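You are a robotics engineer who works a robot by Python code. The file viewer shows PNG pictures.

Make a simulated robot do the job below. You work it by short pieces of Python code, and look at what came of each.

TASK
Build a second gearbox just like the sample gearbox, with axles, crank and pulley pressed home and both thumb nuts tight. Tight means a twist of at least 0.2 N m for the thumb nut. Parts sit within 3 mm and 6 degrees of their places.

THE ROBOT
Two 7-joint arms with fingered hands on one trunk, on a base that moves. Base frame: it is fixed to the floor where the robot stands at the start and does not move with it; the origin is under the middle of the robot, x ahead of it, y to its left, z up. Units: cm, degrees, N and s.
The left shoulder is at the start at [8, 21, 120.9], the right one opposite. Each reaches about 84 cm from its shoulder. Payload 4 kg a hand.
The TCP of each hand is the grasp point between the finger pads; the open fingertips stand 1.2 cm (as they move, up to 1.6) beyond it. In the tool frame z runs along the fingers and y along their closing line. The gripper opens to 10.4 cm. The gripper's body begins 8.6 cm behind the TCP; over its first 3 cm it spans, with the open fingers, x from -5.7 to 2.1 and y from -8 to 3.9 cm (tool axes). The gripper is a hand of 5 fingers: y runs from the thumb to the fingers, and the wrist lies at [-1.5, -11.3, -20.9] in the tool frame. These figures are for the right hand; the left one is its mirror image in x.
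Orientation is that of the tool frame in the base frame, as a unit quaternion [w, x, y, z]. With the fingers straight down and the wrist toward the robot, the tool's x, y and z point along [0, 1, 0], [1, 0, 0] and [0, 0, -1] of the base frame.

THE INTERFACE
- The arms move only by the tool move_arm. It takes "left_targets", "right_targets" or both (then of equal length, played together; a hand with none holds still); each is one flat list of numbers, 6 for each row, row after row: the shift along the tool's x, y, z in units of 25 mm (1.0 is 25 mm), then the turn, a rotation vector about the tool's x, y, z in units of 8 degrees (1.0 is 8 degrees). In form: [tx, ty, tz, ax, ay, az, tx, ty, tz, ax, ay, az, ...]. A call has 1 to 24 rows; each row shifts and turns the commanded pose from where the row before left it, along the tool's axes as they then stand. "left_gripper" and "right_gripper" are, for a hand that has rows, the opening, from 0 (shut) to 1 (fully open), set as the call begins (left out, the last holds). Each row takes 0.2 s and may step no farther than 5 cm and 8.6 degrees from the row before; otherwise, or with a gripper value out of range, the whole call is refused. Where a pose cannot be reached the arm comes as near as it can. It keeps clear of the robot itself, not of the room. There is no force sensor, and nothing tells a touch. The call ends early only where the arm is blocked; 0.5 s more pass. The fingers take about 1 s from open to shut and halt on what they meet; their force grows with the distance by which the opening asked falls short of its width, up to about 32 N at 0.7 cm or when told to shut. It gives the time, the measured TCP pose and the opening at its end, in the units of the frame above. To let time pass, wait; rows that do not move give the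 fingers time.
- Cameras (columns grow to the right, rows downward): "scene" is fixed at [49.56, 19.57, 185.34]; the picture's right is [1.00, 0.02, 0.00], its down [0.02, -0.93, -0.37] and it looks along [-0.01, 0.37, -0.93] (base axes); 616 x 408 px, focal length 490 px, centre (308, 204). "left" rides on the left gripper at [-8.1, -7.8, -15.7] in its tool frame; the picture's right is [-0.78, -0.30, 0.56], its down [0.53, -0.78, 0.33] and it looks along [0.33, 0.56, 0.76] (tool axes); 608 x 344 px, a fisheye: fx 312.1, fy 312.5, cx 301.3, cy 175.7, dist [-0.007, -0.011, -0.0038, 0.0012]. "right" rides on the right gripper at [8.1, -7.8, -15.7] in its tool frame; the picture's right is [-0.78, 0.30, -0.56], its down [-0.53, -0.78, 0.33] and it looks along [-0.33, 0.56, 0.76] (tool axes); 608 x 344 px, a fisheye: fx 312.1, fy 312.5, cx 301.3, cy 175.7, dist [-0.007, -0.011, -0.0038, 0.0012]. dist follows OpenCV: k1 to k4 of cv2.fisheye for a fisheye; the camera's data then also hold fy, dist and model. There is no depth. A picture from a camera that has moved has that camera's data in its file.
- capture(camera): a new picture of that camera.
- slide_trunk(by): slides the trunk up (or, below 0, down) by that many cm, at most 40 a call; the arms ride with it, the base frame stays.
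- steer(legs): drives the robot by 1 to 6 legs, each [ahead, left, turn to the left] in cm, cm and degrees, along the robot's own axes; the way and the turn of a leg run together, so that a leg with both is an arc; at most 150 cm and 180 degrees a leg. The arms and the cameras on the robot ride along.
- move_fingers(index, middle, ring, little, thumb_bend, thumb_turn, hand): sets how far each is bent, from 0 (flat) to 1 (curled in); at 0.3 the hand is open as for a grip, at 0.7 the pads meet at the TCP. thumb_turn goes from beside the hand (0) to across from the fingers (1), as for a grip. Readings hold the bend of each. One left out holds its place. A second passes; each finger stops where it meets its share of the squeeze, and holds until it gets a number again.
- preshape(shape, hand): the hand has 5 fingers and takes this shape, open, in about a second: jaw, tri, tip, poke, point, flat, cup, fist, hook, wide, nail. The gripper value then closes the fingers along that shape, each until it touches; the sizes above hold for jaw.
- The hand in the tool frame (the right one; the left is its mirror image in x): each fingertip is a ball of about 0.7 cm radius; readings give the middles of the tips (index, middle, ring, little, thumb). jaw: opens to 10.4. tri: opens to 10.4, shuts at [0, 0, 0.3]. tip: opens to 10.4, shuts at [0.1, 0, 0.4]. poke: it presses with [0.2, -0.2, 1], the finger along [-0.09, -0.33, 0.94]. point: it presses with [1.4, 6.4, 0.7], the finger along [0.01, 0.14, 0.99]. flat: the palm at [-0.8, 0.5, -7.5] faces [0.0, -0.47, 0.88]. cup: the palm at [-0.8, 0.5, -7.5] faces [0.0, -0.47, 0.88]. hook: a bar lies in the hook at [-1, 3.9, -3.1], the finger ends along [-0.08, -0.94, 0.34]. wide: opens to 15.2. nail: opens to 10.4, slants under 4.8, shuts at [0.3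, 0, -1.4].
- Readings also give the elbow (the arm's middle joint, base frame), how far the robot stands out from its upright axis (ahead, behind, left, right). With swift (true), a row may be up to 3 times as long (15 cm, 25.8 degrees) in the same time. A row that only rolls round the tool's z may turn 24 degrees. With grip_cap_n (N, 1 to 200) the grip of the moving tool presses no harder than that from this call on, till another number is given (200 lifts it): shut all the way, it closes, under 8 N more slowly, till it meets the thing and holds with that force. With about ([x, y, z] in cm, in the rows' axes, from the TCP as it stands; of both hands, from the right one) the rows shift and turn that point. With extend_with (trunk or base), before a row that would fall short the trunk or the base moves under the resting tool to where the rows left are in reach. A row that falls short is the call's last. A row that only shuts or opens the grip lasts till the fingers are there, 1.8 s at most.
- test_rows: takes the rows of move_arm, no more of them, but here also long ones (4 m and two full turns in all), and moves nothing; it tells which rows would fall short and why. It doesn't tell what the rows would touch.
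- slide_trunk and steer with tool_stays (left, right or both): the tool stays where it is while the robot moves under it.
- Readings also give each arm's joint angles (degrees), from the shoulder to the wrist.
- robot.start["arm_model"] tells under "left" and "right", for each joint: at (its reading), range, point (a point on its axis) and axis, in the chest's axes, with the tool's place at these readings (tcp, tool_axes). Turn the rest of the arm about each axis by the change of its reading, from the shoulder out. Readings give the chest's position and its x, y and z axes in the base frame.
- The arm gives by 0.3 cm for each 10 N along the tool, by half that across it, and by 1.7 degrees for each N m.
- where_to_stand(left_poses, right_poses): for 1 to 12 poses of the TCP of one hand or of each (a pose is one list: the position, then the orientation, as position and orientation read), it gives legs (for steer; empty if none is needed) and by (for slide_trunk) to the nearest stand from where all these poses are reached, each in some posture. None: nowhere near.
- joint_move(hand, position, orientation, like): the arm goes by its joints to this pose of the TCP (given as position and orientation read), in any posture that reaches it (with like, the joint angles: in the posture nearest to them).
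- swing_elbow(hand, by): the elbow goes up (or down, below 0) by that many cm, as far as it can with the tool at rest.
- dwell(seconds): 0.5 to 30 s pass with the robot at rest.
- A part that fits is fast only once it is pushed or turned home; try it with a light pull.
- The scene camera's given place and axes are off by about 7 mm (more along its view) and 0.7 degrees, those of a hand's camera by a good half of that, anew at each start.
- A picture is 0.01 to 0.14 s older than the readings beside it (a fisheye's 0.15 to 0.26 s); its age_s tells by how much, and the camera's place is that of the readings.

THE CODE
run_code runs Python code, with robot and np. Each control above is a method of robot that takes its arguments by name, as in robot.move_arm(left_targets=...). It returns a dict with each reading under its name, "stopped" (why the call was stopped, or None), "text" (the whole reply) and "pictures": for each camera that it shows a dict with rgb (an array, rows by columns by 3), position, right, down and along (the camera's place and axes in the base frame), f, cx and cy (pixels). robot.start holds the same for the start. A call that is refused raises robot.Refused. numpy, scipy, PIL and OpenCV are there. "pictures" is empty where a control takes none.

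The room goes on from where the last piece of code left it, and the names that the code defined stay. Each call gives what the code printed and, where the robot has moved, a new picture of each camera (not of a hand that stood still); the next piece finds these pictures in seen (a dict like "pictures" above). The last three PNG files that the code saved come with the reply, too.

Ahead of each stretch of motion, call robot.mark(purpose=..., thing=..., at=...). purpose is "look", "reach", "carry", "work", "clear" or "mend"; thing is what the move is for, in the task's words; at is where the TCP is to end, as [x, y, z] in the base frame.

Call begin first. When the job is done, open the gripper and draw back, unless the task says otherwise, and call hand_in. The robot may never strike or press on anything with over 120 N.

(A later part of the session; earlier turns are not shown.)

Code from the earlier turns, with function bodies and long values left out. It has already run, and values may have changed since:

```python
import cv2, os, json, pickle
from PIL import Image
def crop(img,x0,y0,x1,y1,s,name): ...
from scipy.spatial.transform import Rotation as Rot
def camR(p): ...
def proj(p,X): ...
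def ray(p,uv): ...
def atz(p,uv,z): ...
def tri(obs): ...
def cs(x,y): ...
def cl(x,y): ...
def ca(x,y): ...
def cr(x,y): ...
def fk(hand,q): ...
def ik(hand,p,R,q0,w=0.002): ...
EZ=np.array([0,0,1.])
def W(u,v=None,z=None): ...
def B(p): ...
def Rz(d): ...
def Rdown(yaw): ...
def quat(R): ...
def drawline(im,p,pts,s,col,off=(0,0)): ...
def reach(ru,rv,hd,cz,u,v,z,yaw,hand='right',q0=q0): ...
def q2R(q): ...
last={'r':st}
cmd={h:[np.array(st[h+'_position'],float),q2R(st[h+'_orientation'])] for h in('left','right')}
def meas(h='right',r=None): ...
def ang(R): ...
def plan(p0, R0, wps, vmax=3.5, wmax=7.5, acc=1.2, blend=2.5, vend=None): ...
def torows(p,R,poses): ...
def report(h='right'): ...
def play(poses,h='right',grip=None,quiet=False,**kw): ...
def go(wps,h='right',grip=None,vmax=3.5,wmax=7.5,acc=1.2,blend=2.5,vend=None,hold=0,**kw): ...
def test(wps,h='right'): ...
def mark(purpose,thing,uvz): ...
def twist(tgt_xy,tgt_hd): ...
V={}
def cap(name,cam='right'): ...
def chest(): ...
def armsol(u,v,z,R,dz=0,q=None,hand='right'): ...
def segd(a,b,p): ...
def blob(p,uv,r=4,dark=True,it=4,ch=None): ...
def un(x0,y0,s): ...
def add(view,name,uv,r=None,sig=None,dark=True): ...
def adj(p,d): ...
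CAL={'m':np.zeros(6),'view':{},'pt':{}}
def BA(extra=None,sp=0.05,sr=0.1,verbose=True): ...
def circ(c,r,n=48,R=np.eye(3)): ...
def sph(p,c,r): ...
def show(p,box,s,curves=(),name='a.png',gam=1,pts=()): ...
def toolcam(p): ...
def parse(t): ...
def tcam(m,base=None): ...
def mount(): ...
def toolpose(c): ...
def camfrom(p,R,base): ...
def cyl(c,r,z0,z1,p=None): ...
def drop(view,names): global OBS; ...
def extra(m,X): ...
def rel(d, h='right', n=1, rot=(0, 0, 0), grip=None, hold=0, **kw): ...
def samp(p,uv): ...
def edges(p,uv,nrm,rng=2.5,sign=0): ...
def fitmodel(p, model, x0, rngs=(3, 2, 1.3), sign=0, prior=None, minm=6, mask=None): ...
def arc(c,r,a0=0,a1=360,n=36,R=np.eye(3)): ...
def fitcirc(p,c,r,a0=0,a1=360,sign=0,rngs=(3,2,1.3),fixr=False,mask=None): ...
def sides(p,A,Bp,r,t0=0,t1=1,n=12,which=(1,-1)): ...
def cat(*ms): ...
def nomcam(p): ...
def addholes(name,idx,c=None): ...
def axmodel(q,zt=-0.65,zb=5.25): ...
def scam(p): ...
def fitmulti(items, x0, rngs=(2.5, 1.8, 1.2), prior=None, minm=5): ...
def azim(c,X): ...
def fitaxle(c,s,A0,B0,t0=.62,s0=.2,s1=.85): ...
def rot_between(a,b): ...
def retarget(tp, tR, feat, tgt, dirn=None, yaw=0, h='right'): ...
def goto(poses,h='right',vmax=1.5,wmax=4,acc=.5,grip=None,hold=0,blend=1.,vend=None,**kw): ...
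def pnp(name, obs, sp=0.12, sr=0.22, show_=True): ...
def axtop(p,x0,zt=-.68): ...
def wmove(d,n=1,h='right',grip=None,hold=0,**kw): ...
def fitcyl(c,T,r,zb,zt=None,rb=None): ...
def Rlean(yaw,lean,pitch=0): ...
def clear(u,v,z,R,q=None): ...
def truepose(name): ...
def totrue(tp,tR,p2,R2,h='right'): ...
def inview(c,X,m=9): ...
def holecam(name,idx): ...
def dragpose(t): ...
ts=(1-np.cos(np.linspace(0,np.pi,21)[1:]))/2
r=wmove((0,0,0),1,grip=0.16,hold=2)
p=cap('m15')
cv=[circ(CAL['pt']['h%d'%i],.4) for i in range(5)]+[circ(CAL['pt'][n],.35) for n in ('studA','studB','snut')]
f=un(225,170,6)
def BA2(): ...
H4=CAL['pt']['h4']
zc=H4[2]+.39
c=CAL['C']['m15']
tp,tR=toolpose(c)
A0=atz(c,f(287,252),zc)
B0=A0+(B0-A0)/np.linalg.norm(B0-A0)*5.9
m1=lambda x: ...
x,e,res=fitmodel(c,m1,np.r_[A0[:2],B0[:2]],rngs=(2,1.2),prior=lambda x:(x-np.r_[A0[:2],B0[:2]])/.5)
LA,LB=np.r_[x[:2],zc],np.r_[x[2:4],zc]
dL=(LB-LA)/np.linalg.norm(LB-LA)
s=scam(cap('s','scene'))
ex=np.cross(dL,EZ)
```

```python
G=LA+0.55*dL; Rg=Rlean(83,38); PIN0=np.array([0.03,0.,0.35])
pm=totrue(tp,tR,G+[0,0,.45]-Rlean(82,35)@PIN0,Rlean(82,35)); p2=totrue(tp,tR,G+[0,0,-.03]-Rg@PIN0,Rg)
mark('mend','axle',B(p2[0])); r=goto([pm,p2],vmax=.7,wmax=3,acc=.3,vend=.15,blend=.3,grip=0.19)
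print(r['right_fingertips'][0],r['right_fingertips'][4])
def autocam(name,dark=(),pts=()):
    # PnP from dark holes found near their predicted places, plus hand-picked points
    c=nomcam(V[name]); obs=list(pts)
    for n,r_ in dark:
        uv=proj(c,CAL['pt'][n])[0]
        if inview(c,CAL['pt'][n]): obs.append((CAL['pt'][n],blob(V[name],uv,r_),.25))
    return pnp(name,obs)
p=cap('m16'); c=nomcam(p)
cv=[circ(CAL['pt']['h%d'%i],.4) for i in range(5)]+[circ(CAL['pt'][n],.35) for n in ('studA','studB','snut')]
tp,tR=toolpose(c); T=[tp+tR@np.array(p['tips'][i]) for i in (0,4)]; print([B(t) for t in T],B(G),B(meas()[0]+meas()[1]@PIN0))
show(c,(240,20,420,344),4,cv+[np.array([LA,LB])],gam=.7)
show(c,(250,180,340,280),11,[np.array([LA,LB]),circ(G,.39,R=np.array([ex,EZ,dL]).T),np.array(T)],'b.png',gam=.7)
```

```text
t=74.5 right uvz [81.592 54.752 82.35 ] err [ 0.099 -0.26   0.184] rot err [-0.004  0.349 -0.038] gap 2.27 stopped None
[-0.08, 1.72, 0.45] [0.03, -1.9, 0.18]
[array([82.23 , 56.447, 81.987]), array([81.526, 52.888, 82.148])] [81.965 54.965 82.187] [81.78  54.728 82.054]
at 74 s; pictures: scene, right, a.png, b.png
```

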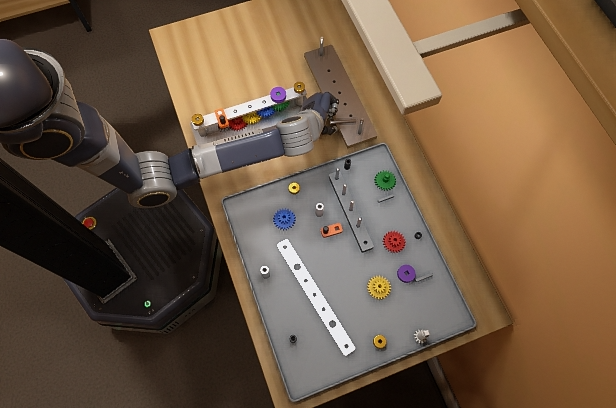

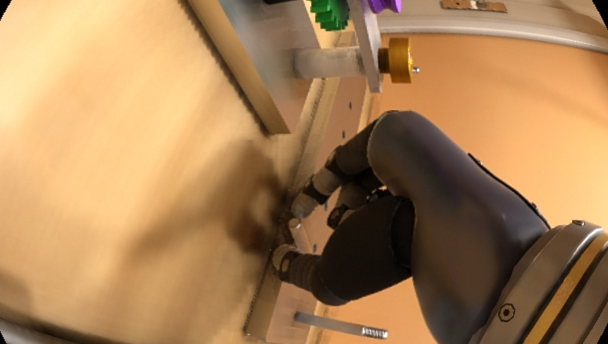

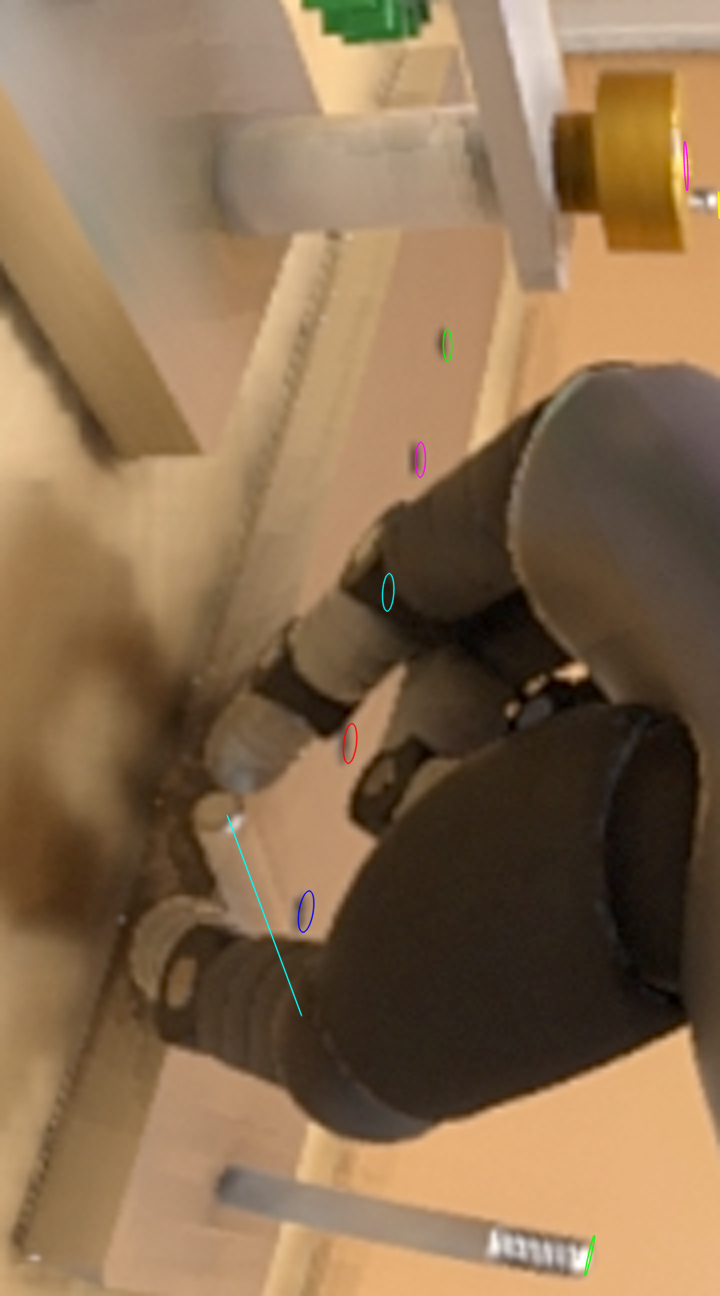

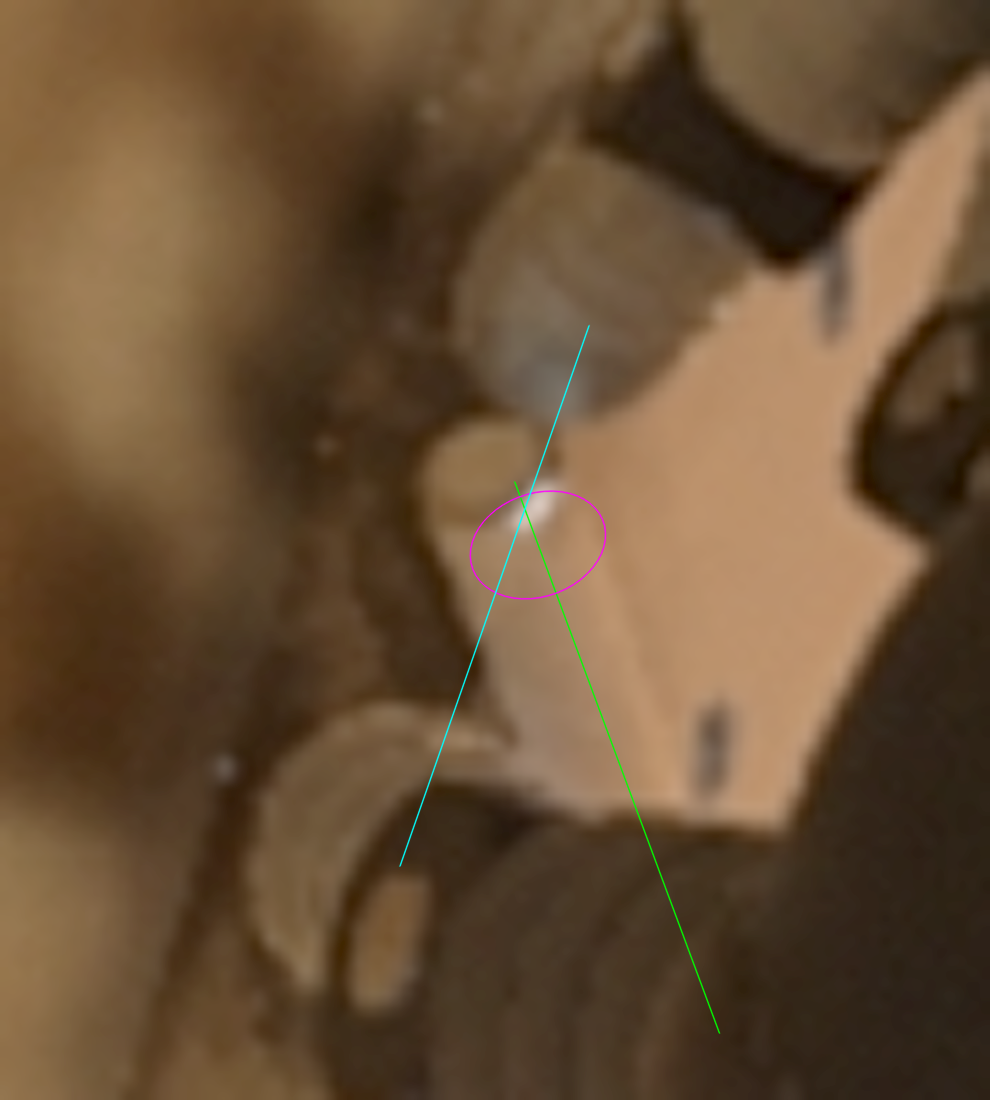

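```python
mark('mend','axle',B(cmd['right'][0])+[.08,.2,1.5])
r=wmove((.08,.2,0),1,quiet=True)
r=wmove((0,0,0),1,grip=0,grip_cap_n=8,hold=2); print(r['right_fingertips'][0],r['right_fingertips'][4])
p=cap('m17'); im1=show(p,(250,180,340,280),8,gam=.7,name=None)
if r['right_finger_gap']>0.2:
    r=wmove((0,0,1.5),4,hold=1); print(r['right_fingertips'][0],r['right_fingertips'][4])
p=cap('m18'); im2=show(p,(250,180,340,280),8,gam=.7,name=None)
Image.fromarray(np.hstack([im1,im2])).save('a.png')
s=scam(cap('s','scene')); show(s,(315,85,385,145),14,[],'b.png',gam=.7)
```

```text
t=76.8 right uvz [81.686 55.199 82.39 ] err [ 0.113 -0.013  0.224] rot err [ 0.095  0.436 -0.249] gap 0.66 stopped None
[0.14, 0.7, 0.35] [0.08, -1.09, 0.22]
t=77.9 right uvz [81.541 55.053 83.85 ] err [-0.032 -0.159  0.184] rot err [-0.01   0.463 -0.285] gap 0.6 stopped None
[0.1, 0.57, 0.42] [0.08, -1.09, 0.22]
at 78 s; pictures: scene, right, a.png, b.png
```

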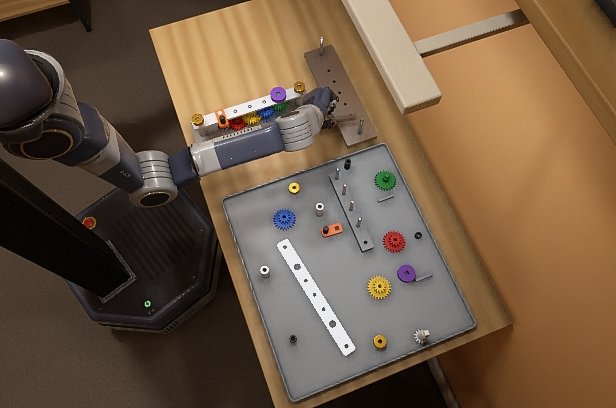

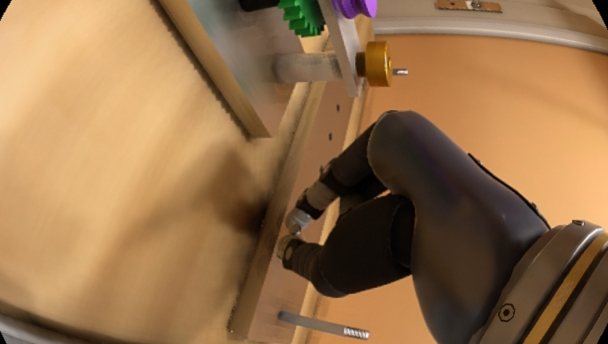

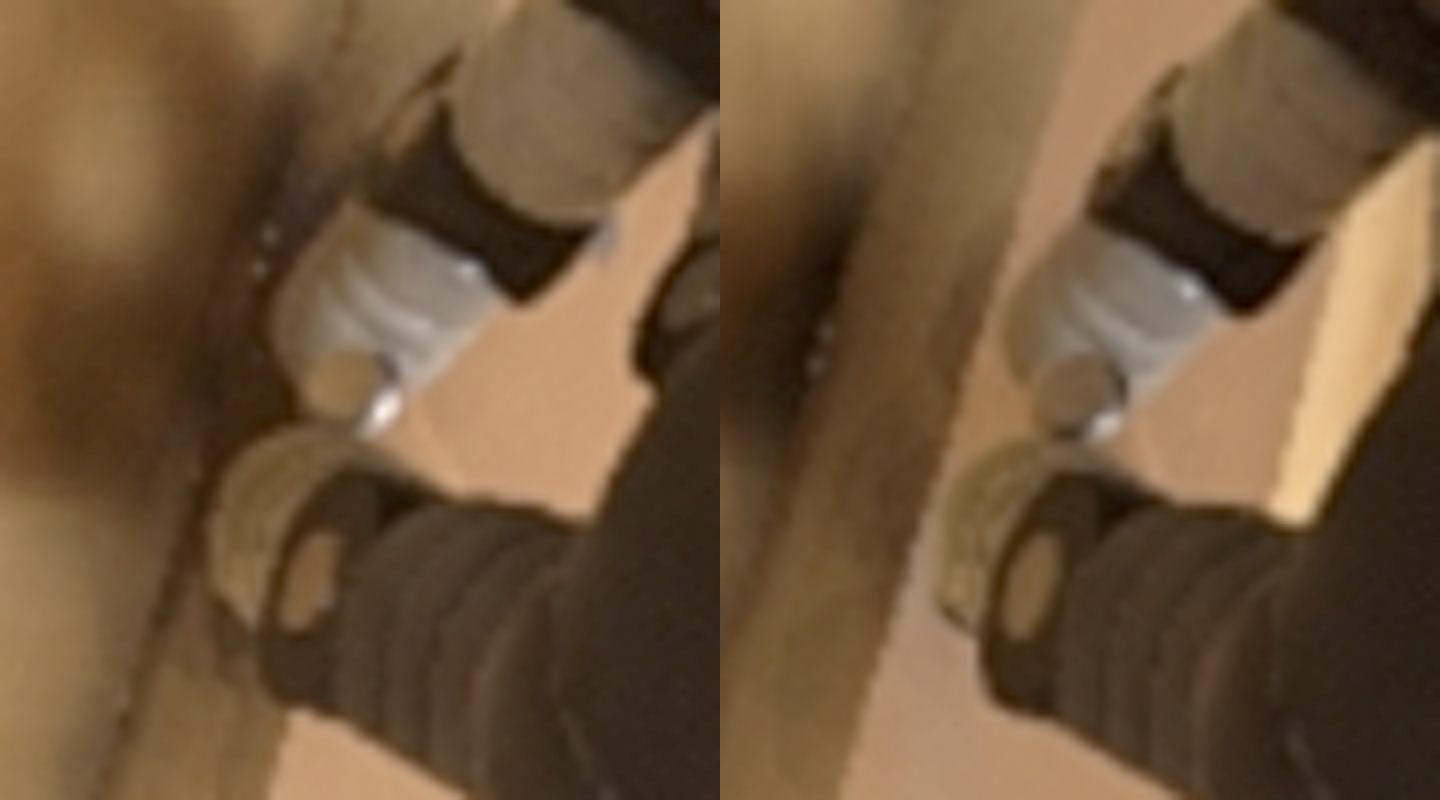

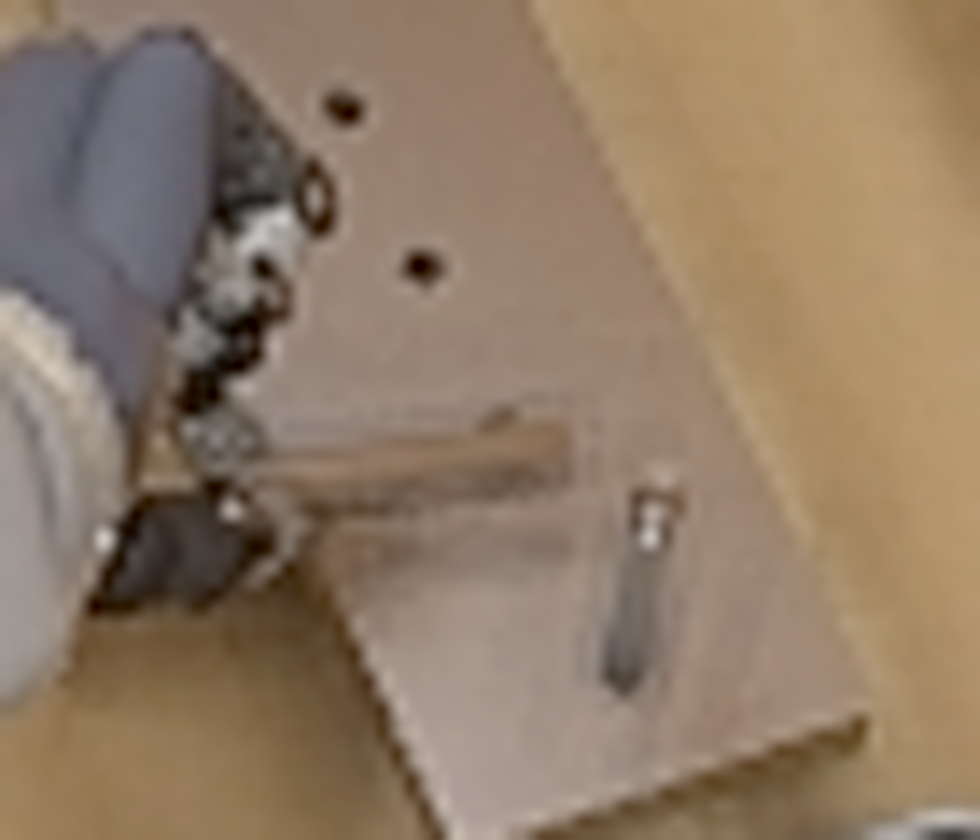

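```python
s=scam(V['s']); f=un(315,85,14)
c=nomcam(V['m18']); tp,tR=toolpose(c); tp=tp+W(0,.03,.06)
pin=tp+tR@np.array([.08,-.22,.33]); print(B(pin))
A0=atz(s,f(270,485),pin[2]); B0=atz(s,f(570,455),pin[2]); print(B(A0),B(B0))
d=B0-pin; print('len',np.linalg.norm(d),'yaw',np.degrees(np.arctan2(B(d)[0],-B(d)[1])),'tool',tR.T@d/np.linalg.norm(d))
e=atz(c,un(250,180,8)(1068-720,390),pin[2]); print('end',B(e),np.linalg.norm(e-pin))
for u,z in ((78,84.9),(82.4,87)): clear(u,55,z,Rlean(83,0))
```

```text
[81.768 54.881 83.632]
[82.143 54.806 83.632] [87.239 53.534 83.632]
len 5.6346252724441355 yaw 76.16307242979428 tool [-0.788 -0.114  0.605]
end [81.469 55.096 83.632] 0.3678225265162659
e0.00 q [ 19.  38.   6.  56.  33. -92. -86.] el [ 48.  46. 102.] wr [ 78.  44. 106.] arm-sample 19.3 cam [ 68.4  47.6 101.5] handbase [78.4 49.9 97.9]
e0.00 q [ 20.  49.   5.  43.  33. -89. -87.] el [ 53.  46. 105.] wr [ 83.  44. 108.] arm-sample 21.1 cam [ 72.8  47.6 103.6] handbase [ 82.8  49.9 100. ]
at 78 s; pictures: none, as the robot has not moved
```

```python
def featpath(tp,tR,feat,wps,**kw):
    ps=plan(tp+tR@feat,tR,wps,**kw)
    return [totrue(tp,tR,p-R@feat,R) for p,R in ps]
pinT=np.array([.08,-.22,.33]); dT=np.array([-.788,-.114,.605]); dT/=np.linalg.norm(dT); LT=5.6
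tipT=pinT+LT*dT; R1=Rlean(88,0)
ps=featpath(tp,tR,tipT,[(W(83,53.8,83.4),Rlean(86,14)),(W(81.8,54,82.6),Rlean(87,5)),(W(81.9,54,81.25),R1)],vmax=1.2,wmax=4,acc=.4,blend=.6)
# arc about the tip
th0=np.arctan2(-dT[0],dT[2]); rho=LT*np.hypot(dT[0],dT[2]); arcs=[]
for t in (1-np.cos(np.linspace(0,np.pi,15)[1:]))/2:
    th=th0*(1-t); tipc=W(82.82-.36*np.cos(th)+.05,54,81.25-.2*t)
    ft=pinT+np.array([-rho*np.sin(th),LT*dT[1],rho*np.cos(th)])
    arcs.append(totrue(tp,tR,tipc-R1@ft,R1))
mark('mend','axle',B(ps[-1][0])); r=play(ps); print(r['right_fingertips'][0],r['right_fingertips'][4])
p=cap('m19'); im1=show(p,(230,180,340,300),6,gam=.7,name=None)
if r['right_finger_gap']>0.2:
    mark('mend','axle',B(arcs[-1][0])); r=play(plan(*cmd['right'],[arcs[0]],1,3,.3)+arcs[1:]); print(r['right_fingertips'][0],r['right_fingertips'][4])
p=cap('m20'); im2=show(p,(230,180,340,300),6,gam=.7,name=None)
Image.fromarray(np.hstack([im1,im2])).save('a.png')
```

```text
t=81.4 right uvz [77.627 54.844 84.95 ] err [ 0.121 -0.235  0.287] rot err [ 0.39  -0.163 -0.17 ] gap 0.59 stopped None
[0.1, 0.57, 0.42] [0.06, -1.06, 0.2]
t=84.9 right uvz [82.541 54.832 86.76 ] err [ 0.028 -0.118  0.086] rot err [ 0.301 -0.028 -0.17 ] gap 0.57 stopped None
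[-0.01, 0.73, 0.41] [-0.01, -1.22, 0.23]
at 85 s; pictures: scene, right, a.png
```

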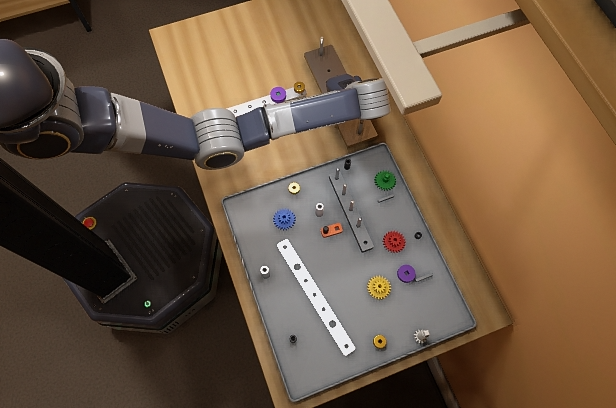

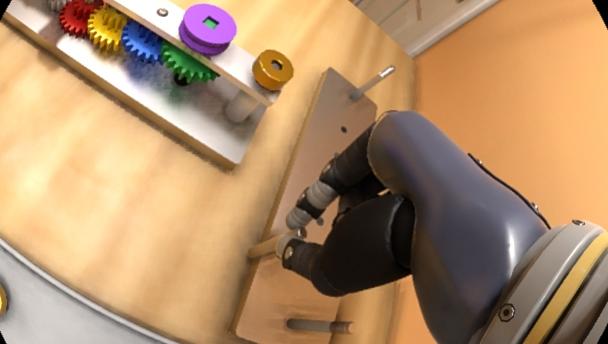

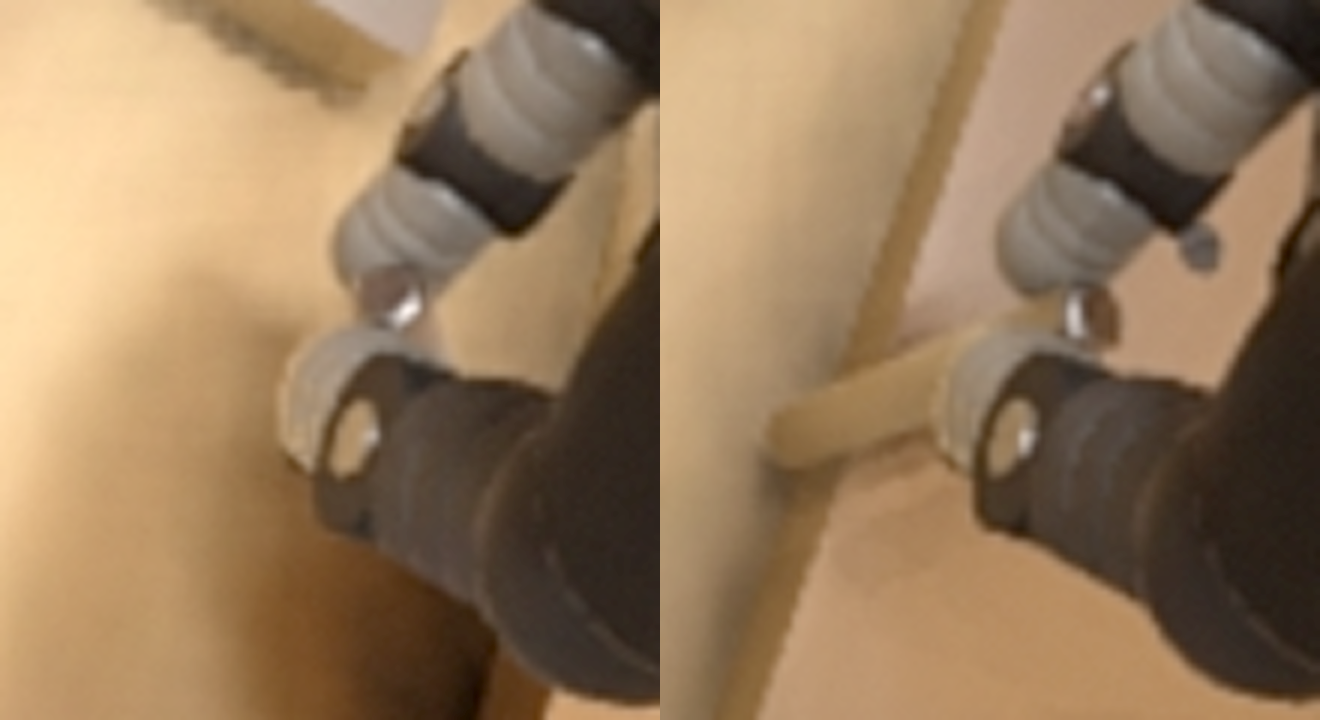

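```python
p=V['m20']; c=nomcam(p)
cv=[circ(CAL['pt']['h%d'%i],.4) for i in range(5)]+[circ(CAL['pt'][n],.35) for n in ('studA','studB','snut','spul','s3')]
show(c,(225,40,410,344),4.2,cv,'a.png',gam=.8)
show(c,(30,0,300,175),5,[],'b.png',gam=.8)
q=tcam(CAL['m'],p); x,e,res=fitmodel(q,axmodel(q,-.15,5.85),[0,-.2,0,-.5,.39],rngs=(3,2,1.2)); print(x,res)
show(q,(235,210,325,275),12,[axmodel(q,-.15,5.85)(x)[0][:14],axmodel(q,-.15,5.85)(x)[0][14:30]],'c.png',pts=e,gam=.8)
```

```text
[ 0.211 -0.375  0.048 -0.725  0.391] 0.12077950668221644
at 85 s; pictures: a.png, b.png, c.png
```

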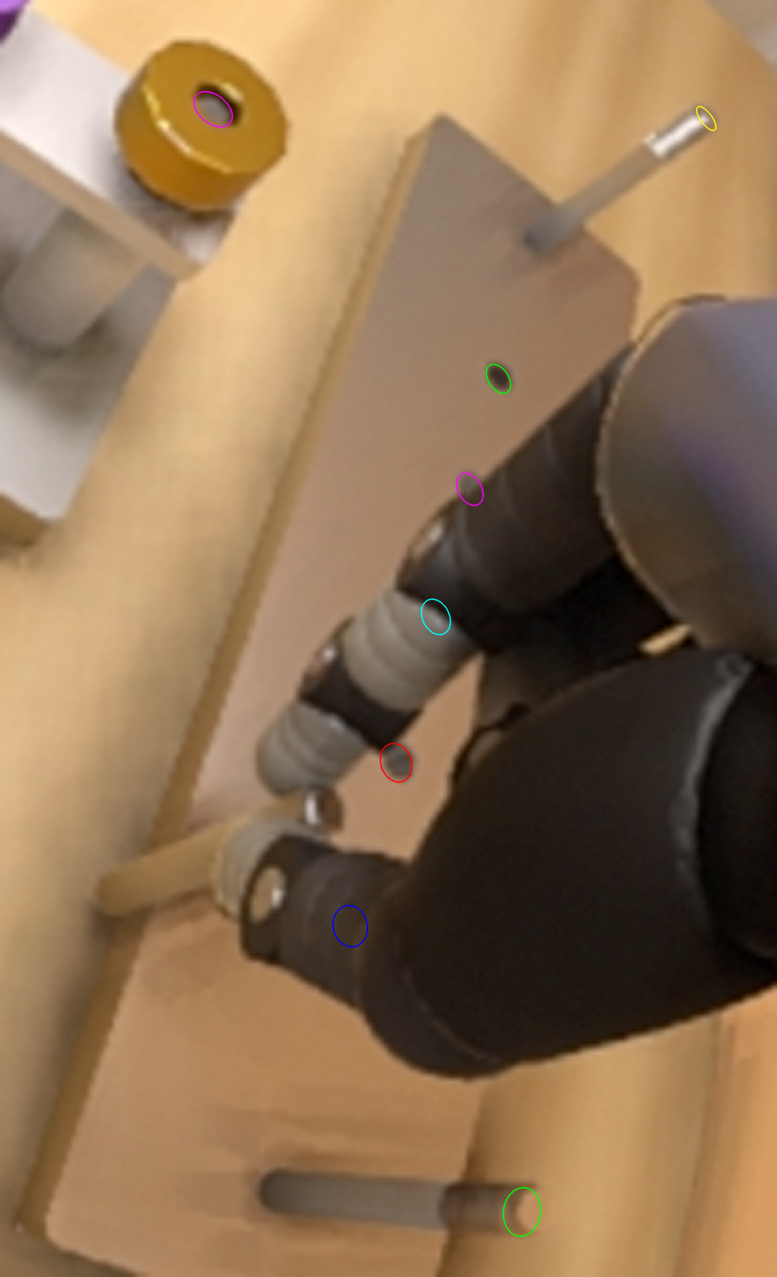

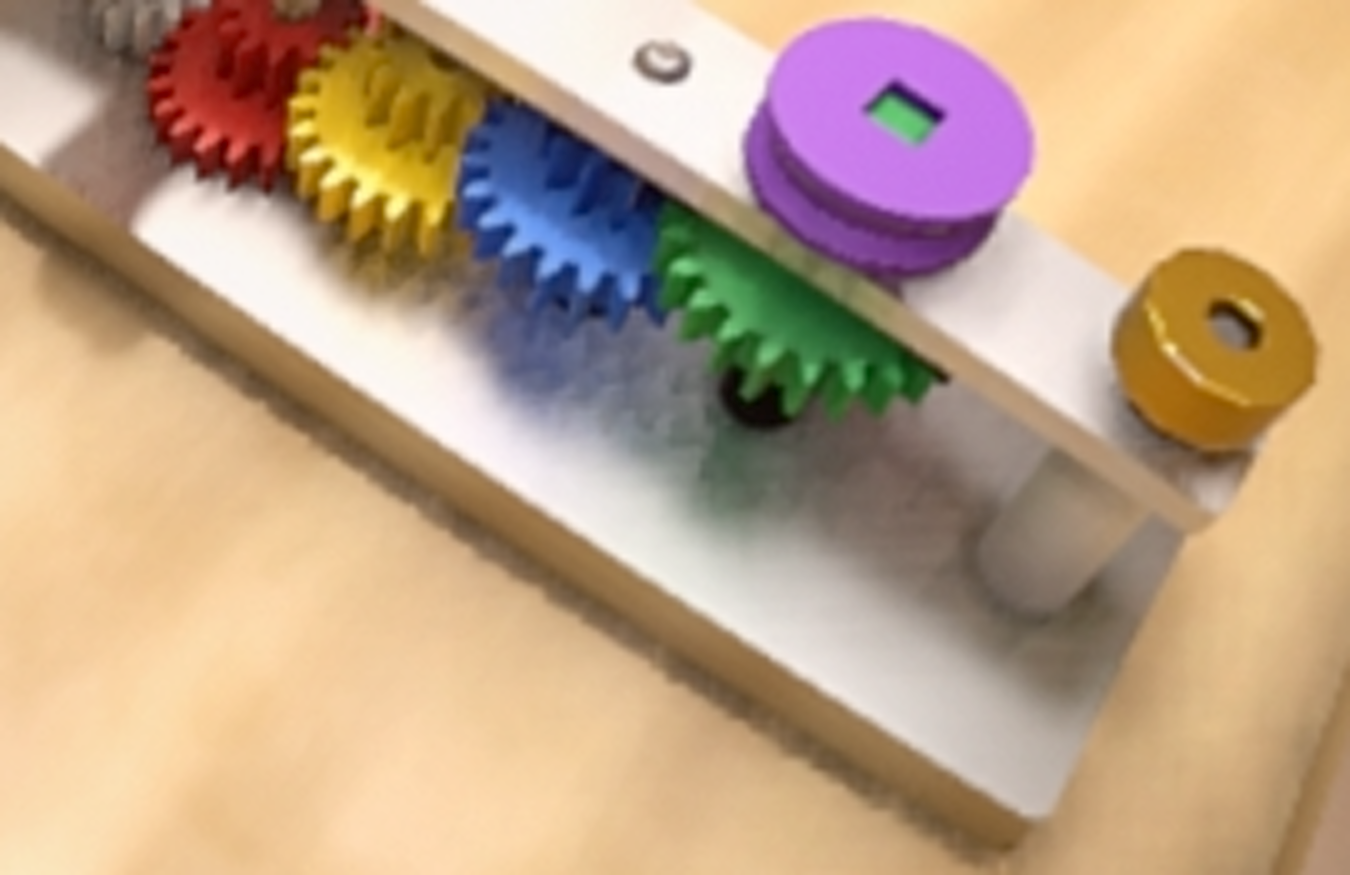

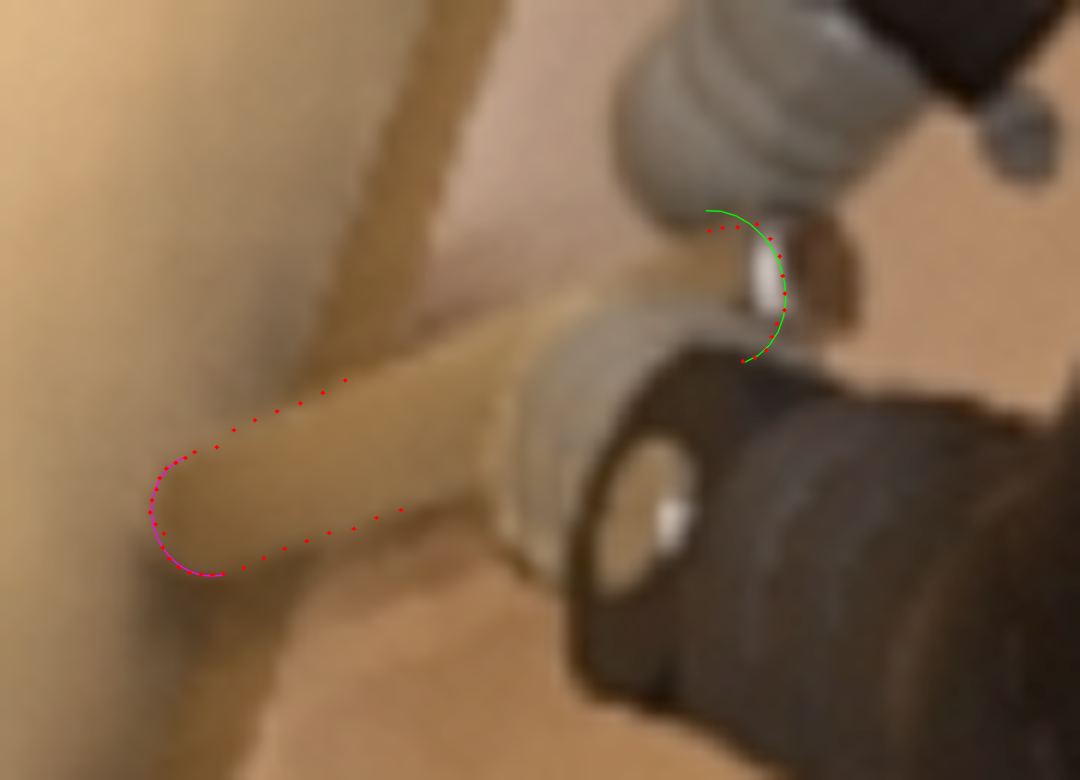

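```python
c=nomcam(V['m20']); tp,tR=toolpose(c)
bot=np.array([0.1,-.75,5.75]); top=np.array([0,-.2,-.35])
Rt=rot_between(Rdown(0)@(bot-top),-EZ)@Rdown(0)
t0=tp+tR@bot
ps=featpath(tp,tR,bot,[(t0+W(-.3,0,2.3),tR),(H4+[0,0,2.2],Rt),(H4+[0,0,1.3],Rt)],vmax=1.5,wmax=7,acc=.5,blend=.6)
mark('mend','axle',B(ps[-1][0])); r=play(ps); print(r['right_fingertips'][0],r['right_fingertips'][4])
p=cap('j1'); c=holecam('j1',range(5)); tp,tR=toolpose(c); s=scam(cap('s','scene'))
def topmask(c,X):
    return None
show(c,(230,205,330,275),11,[circ(tp+tR@top,.39),circ(tp+tR@bot,.39),circ(H4,.4)],gam=.8)
show(s,(335,90,370,140),20,[circ(H4,.4),circ(tp+tR@bot,.385),circ(tp+tR@top,.385)],'b.png')
```

```text
t=89.0 right uvz [87.177 55.203 88.92 ] err [ 0.151 -0.26   0.058] rot err [ 0.099 -0.182 -0.104] gap 0.57 stopped None
[-0.01, 0.73, 0.41] [-0.01, -1.22, 0.23]
pnp j1 [ 0.09  -0.09  -0.034  0.025  0.139  0.135] rms 0.04
at 89 s; pictures: scene, right, a.png, b.png
```

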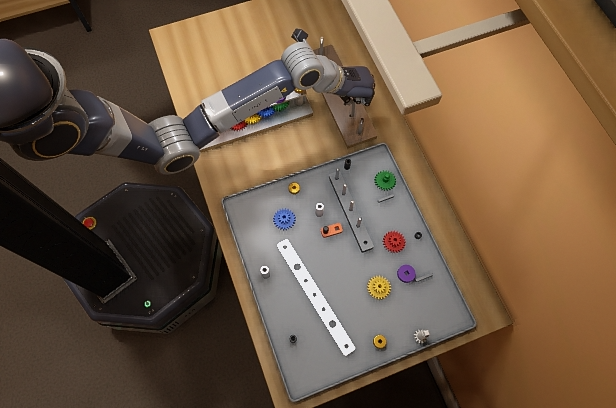

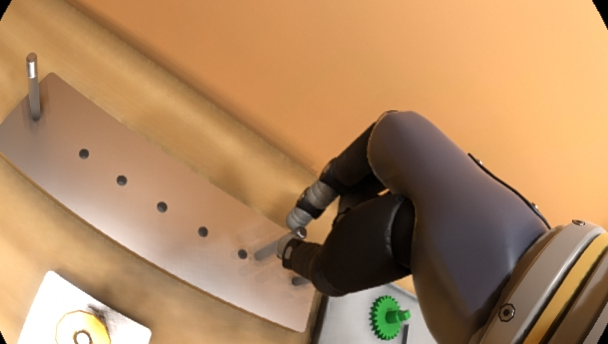

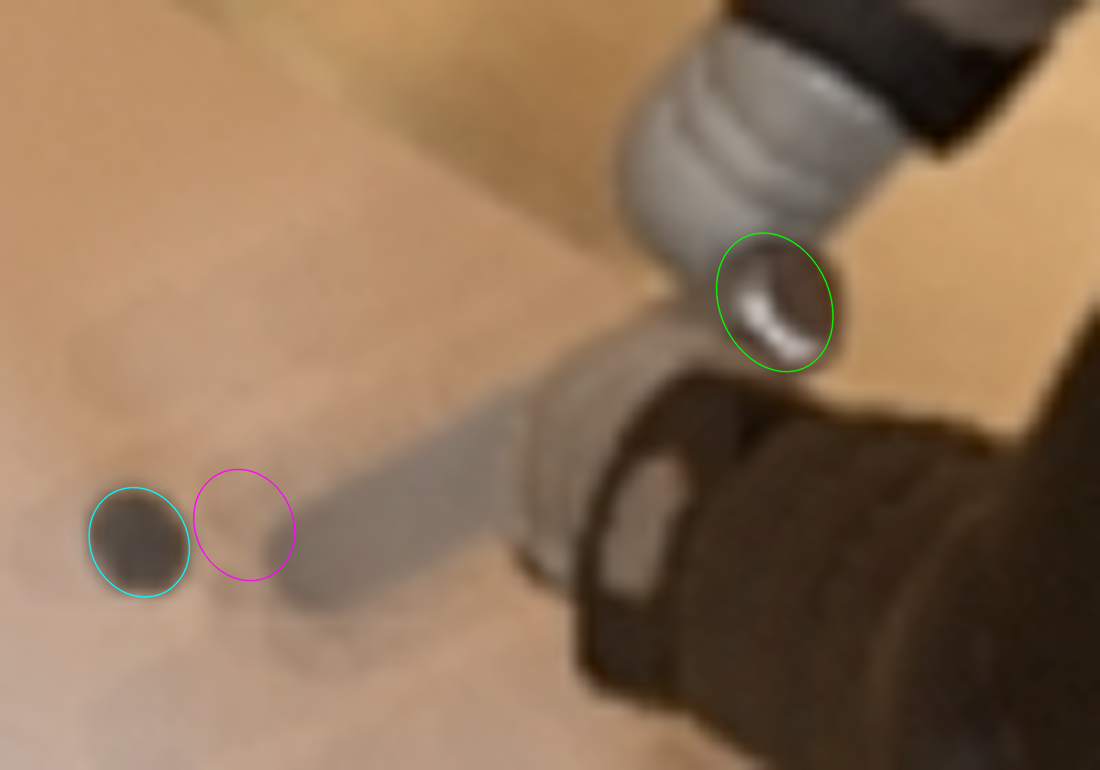

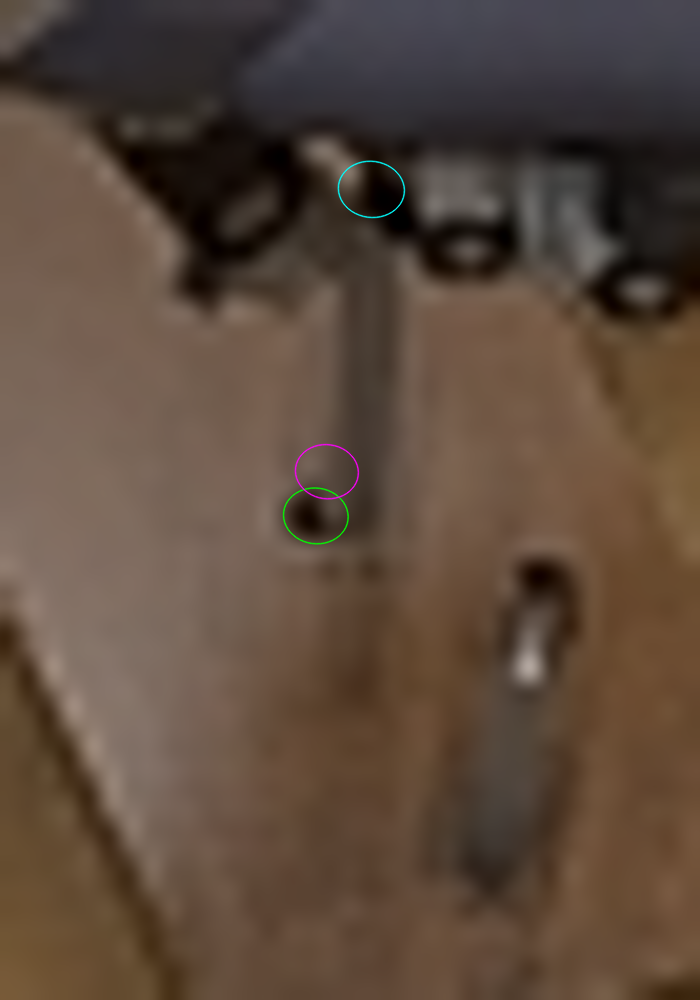

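```python
def fitaxle2(name,top,bot,L=6.05,useScene=True,s0=.3,s1=.85):
    c=CAL['C'][name]; tp,tR=toolpose(c); s=scam(V['s']); A0=tp+tR@top; B0=tp+tR@bot
    tips=np.array(V[name]['tips']); az=azim(c,B0)
    m1=lambda x: cat(arc(x[:3],.39,az+180-50,az+180+80,12),arc(x[3:6],.39,az-85,az+85,16),sides(c,x[:3],x[3:6],.39,.62,.97,8))
    m2=lambda x: sides(s,x[:3],x[3:6],x[6],s0,s1,12)
    def pr(x):
        a=tR.T@(x[:3]-tp); b=tR.T@(x[3:6]-tp); m=a+(b-a)*(.33-a[2])/(b[2]-a[2])
        return np.r_[(np.linalg.norm(a-b)-L)/.04,(m[0]-.03)/.15,(m[1]+.18)/.15,(x[6]-.38)/.05]
    x,E,res=fitmulti([(c,m1,1,1)]+([(s,m2,1,.7)] if useScene else []),np.r_[A0,B0,.38],prior=pr)
    a=tR.T@(x[:3]-tp); b=tR.T@(x[3:6]-tp); d=B(x[3:6]-x[:3])
    print('top',a,'bot',b,'res %.2f'%res,'tilt',np.degrees(d[:2]/-d[2]),'len %.2f'%np.linalg.norm(d))
    im1=show(c,(230,205,330,275),9,[circ(x[:3],.39),circ(x[3:6],.39)],None,pts=E[0],gam=.8)
    u,v=proj(s,x[3:6])[0]
    im2=show(s,(u-15,v-24,u+15,v+11),18,[circ(x[:3],.39),circ(x[3:6],.39)],None,pts=E[1] if useScene else ())
    Image.fromarray(np.hstack([im1,im2[:630]])).save('a.png')
    return a,b
q=tcam(CAL['m'],V['j1']); f=un(230,205,11)
top,bot=fitaxle2('j1',atz(q,f(783,303),-.4),atz(q,f(320,557),5.65))
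print('tip-hole',B(tp+tR@bot-H4))
```

```text
top [-0.189 -0.071 -0.155] bot [-0.525 -0.71   5.854] res 0.13 tilt [-0.497 -4.077] len 6.05
tip-hole [-0.011 -0.81   1.23 ]
at 89 s; pictures: a.png
```

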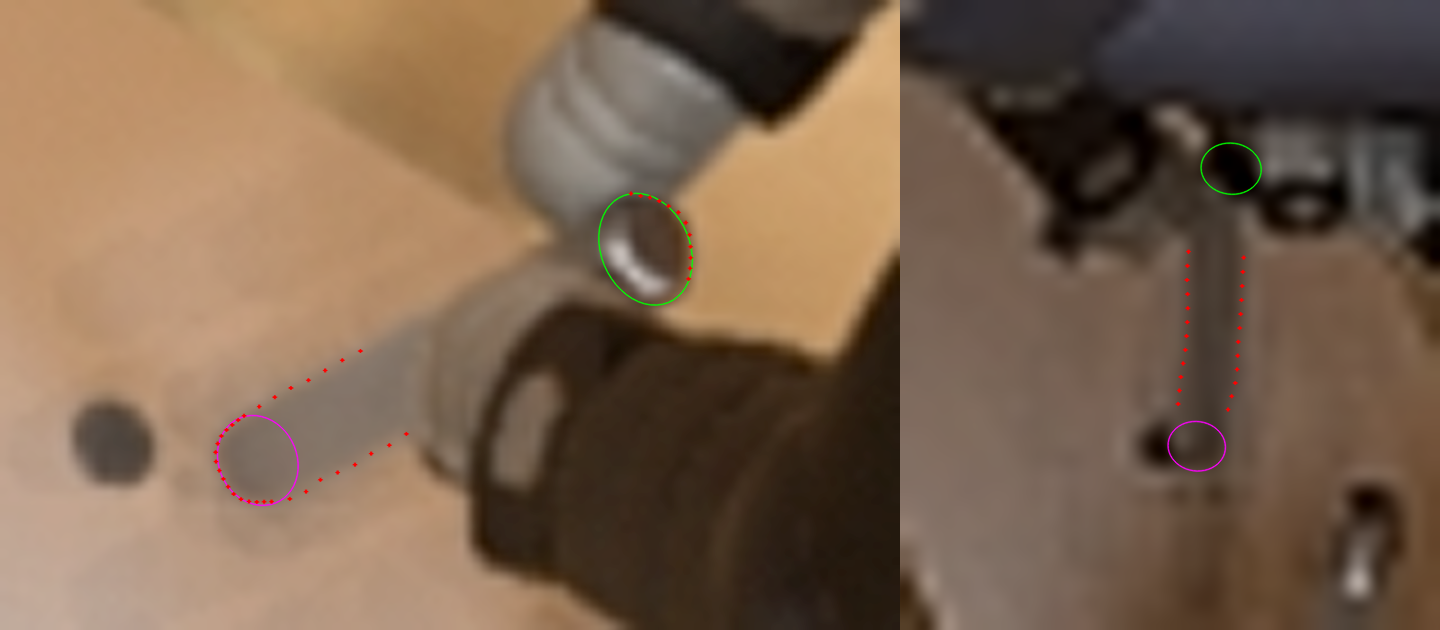

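```python
for nm in ('s','sc'):
    s=scam(V[nm])
    for n in ('studB','studA'):
        T=CAL['pt'][n]; v=s['position']-T; e_=np.cross(EZ,v); e_/=np.linalg.norm(e_)
        m=lambda x: sides(s,np.r_[T[:2],82.3]+x[0]*e_,np.r_[T[:2],86.3]+x[0]*e_,x[1],0,1,14)
        x,e,res=fitmodel(s,m,[0,.38],rngs=(1.2,1,.8),sign=1,minm=4); print(nm,n,x,res,B(e_))
s=scam(V['sc'])
for i in range(5): print(blob(V['sc'],proj(s,CAL['pt']['h%d'%i])[0],3.5)-proj(s,CAL['pt']['h%d'%i])[0])
```

```text
s studB [0.02 0.87] 0.08151602625542842 [ 0.834 -0.552  0.   ]
s studA [-0.124  0.439] 0.2554116925744463 [ 0.914 -0.406  0.   ]
sc studB [0.03  0.396] 0.11335307675456757 [ 0.834 -0.552  0.   ]
sc studA [0.186 0.718] 0.2075364367711896 [ 0.914 -0.406  0.   ]
[-0.047  0.045]
[ 0.07  -0.015]
[-0.045  0.012]
[0.214 0.019]
[-0.102 -0.063]
at 89 s; pictures: none, as the robot has not moved
```

```python
tcam0=lambda: mount()[0]
def along_ray(X,z): o=tcam0(); return o+(X-o)*(z-o[2])/(X[2]-o[2])
top=along_ray(top,-.27); bot=along_ray(bot,5.75); print(top,bot)
CH=.13
def endpt(top,bot): d=(bot-top)/np.linalg.norm(bot-top); return bot+CH*d
def smooth(pose,n,hold=2,h='right',**kw):
    p0,R0=cmd[h]; rv=Rot.from_matrix(R0.T@pose[1]).as_rotvec(); ts=(1-np.cos(np.linspace(0,np.pi,n+1)[1:]))/2
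    ps=[(p0+(pose[0]-p0)*t,R0@Rot.from_rotvec(rv*t).as_matrix()) for t in ts]
    return play(ps+[ps[-1]]*hold,h,**kw)
def sightdir(tR,X): d=tR@(X-tcam0()); return d/-d[2]
tp,tR=truepose('j1'); E_=endpt(top,bot)
pz=retarget(tp,tR,E_,H4-sightdir(tR,E_)*.45,bot-top)
mark('mend','axle',B(pz[0])); smooth(pz,6)
p=cap('j2'); c=holecam('j2',range(4)); tp,tR=toolpose(c); cap('s','scene')
t2,b2=fitaxle2('j2',top,bot)
t2=along_ray(t2,-.27); b2=along_ray(b2,5.75); print(t2,b2)
E_=endpt(t2,b2); X=tp+tR@E_; print('end-hole',B(X-H4),'along sight',B(X+sightdir(tR,E_)*(X[2]-H4[2])-H4))
```

```text
[-0.128 -0.128 -0.27 ] [-0.484 -0.744  5.75 ]
t=90.7 right uvz [86.995 55.794 88.18 ] err [ 0.145 -0.193  0.041] rot err [ 0.301  0.026 -0.1  ] gap 0.53 stopped None
pnp j2 [ 0.054 -0.009 -0.001 -0.     0.066  0.029] rms 0.03
top [-0.413  0.099  0.111] bot [-0.654 -0.682  6.107] res 0.17 tilt [-1.836  1.1  ] len 6.05
[-0.211 -0.091 -0.27 ] [-0.513 -0.798  5.75 ]
end-hole [-0.239  0.217  0.451] along sight [-0.048  0.063  0.   ]
at 91 s; pictures: scene, right, a.png
```

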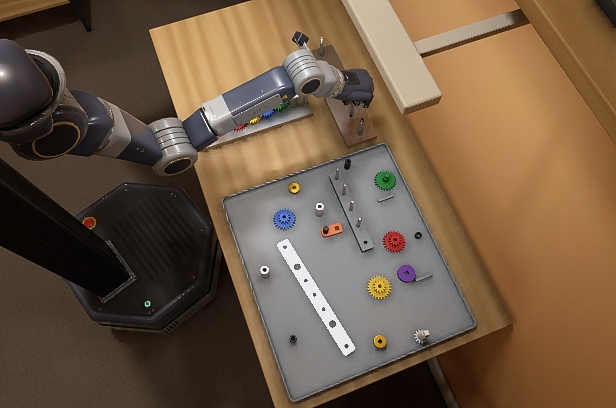

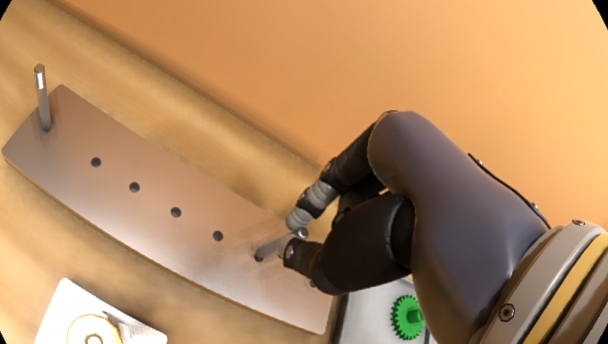

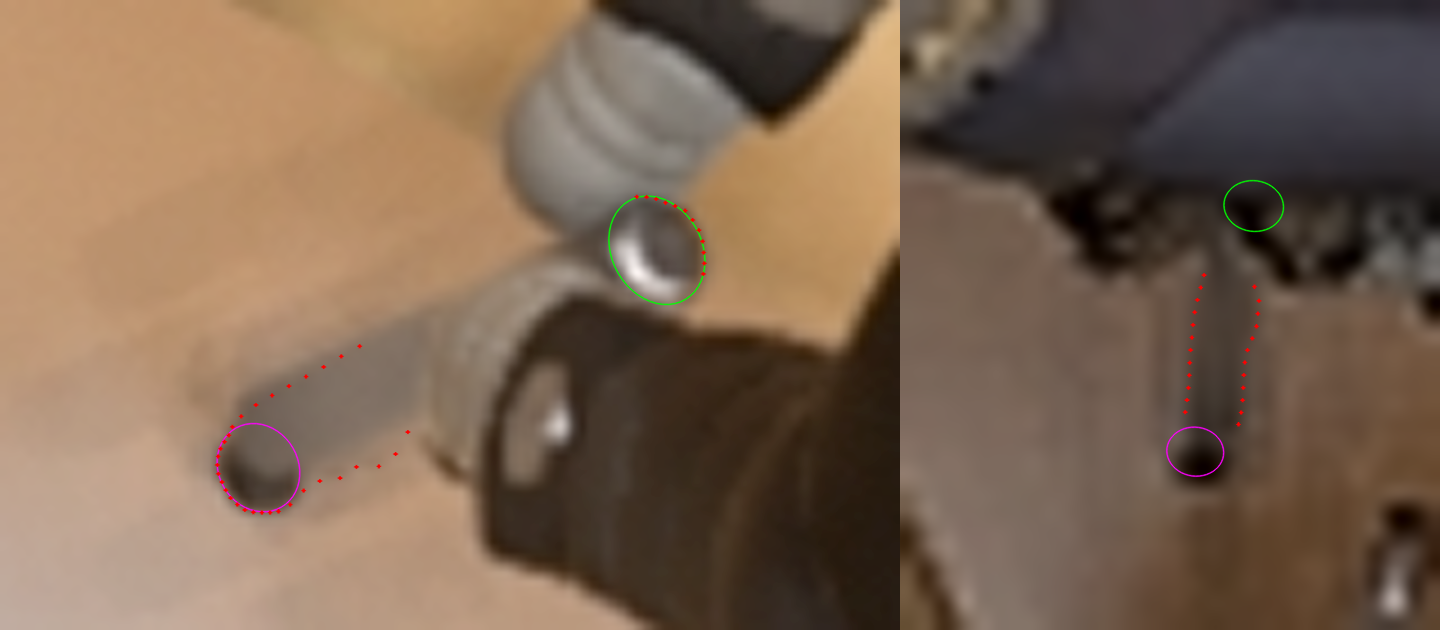

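```python
print(V['j1']['tips'][0],V['j1']['tips'][4],V['j2']['tips'][0],V['j2']['tips'][4])
r=robot.dwell(seconds=1.5); last['r']=r; report(); print(r['right_fingertips'][0],r['right_fingertips'][4])
p=cap('j3')
def grid(im,box,s,step=10):
    im=im.copy()
    for x in range(-(-box[0]//step)*step,box[2],step):
        for y in range(-(-box[1]//step)*step,box[3],step):
            cv2.drawMarker(im,(int((x-box[0]+.5)*s),int((y-box[1]+.5)*s)),(0,255,0),cv2.MARKER_CROSS,6,1)
    return im
bx=(235,215,320,270)
Image.fromarray(np.vstack([grid(show(V[n],bx,10,name=None,gam=.8),bx,10) for n in ('j1','j2','j3')])).save('a.png')
```

```text
[-0.01, 0.73, 0.41] [-0.01, -1.22, 0.23] [-0.01, 0.73, 0.41] [-0.01, -1.09, 0.19]
t=92.2 right uvz [86.995 55.794 88.21 ] err [ 0.145 -0.193  0.071] rot err [ 0.301  0.026 -0.1  ] gap 0.53 stopped None
[-0.01, 0.73, 0.41] [-0.01, -1.09, 0.19]
at 92 s; pictures: scene, a.png
```

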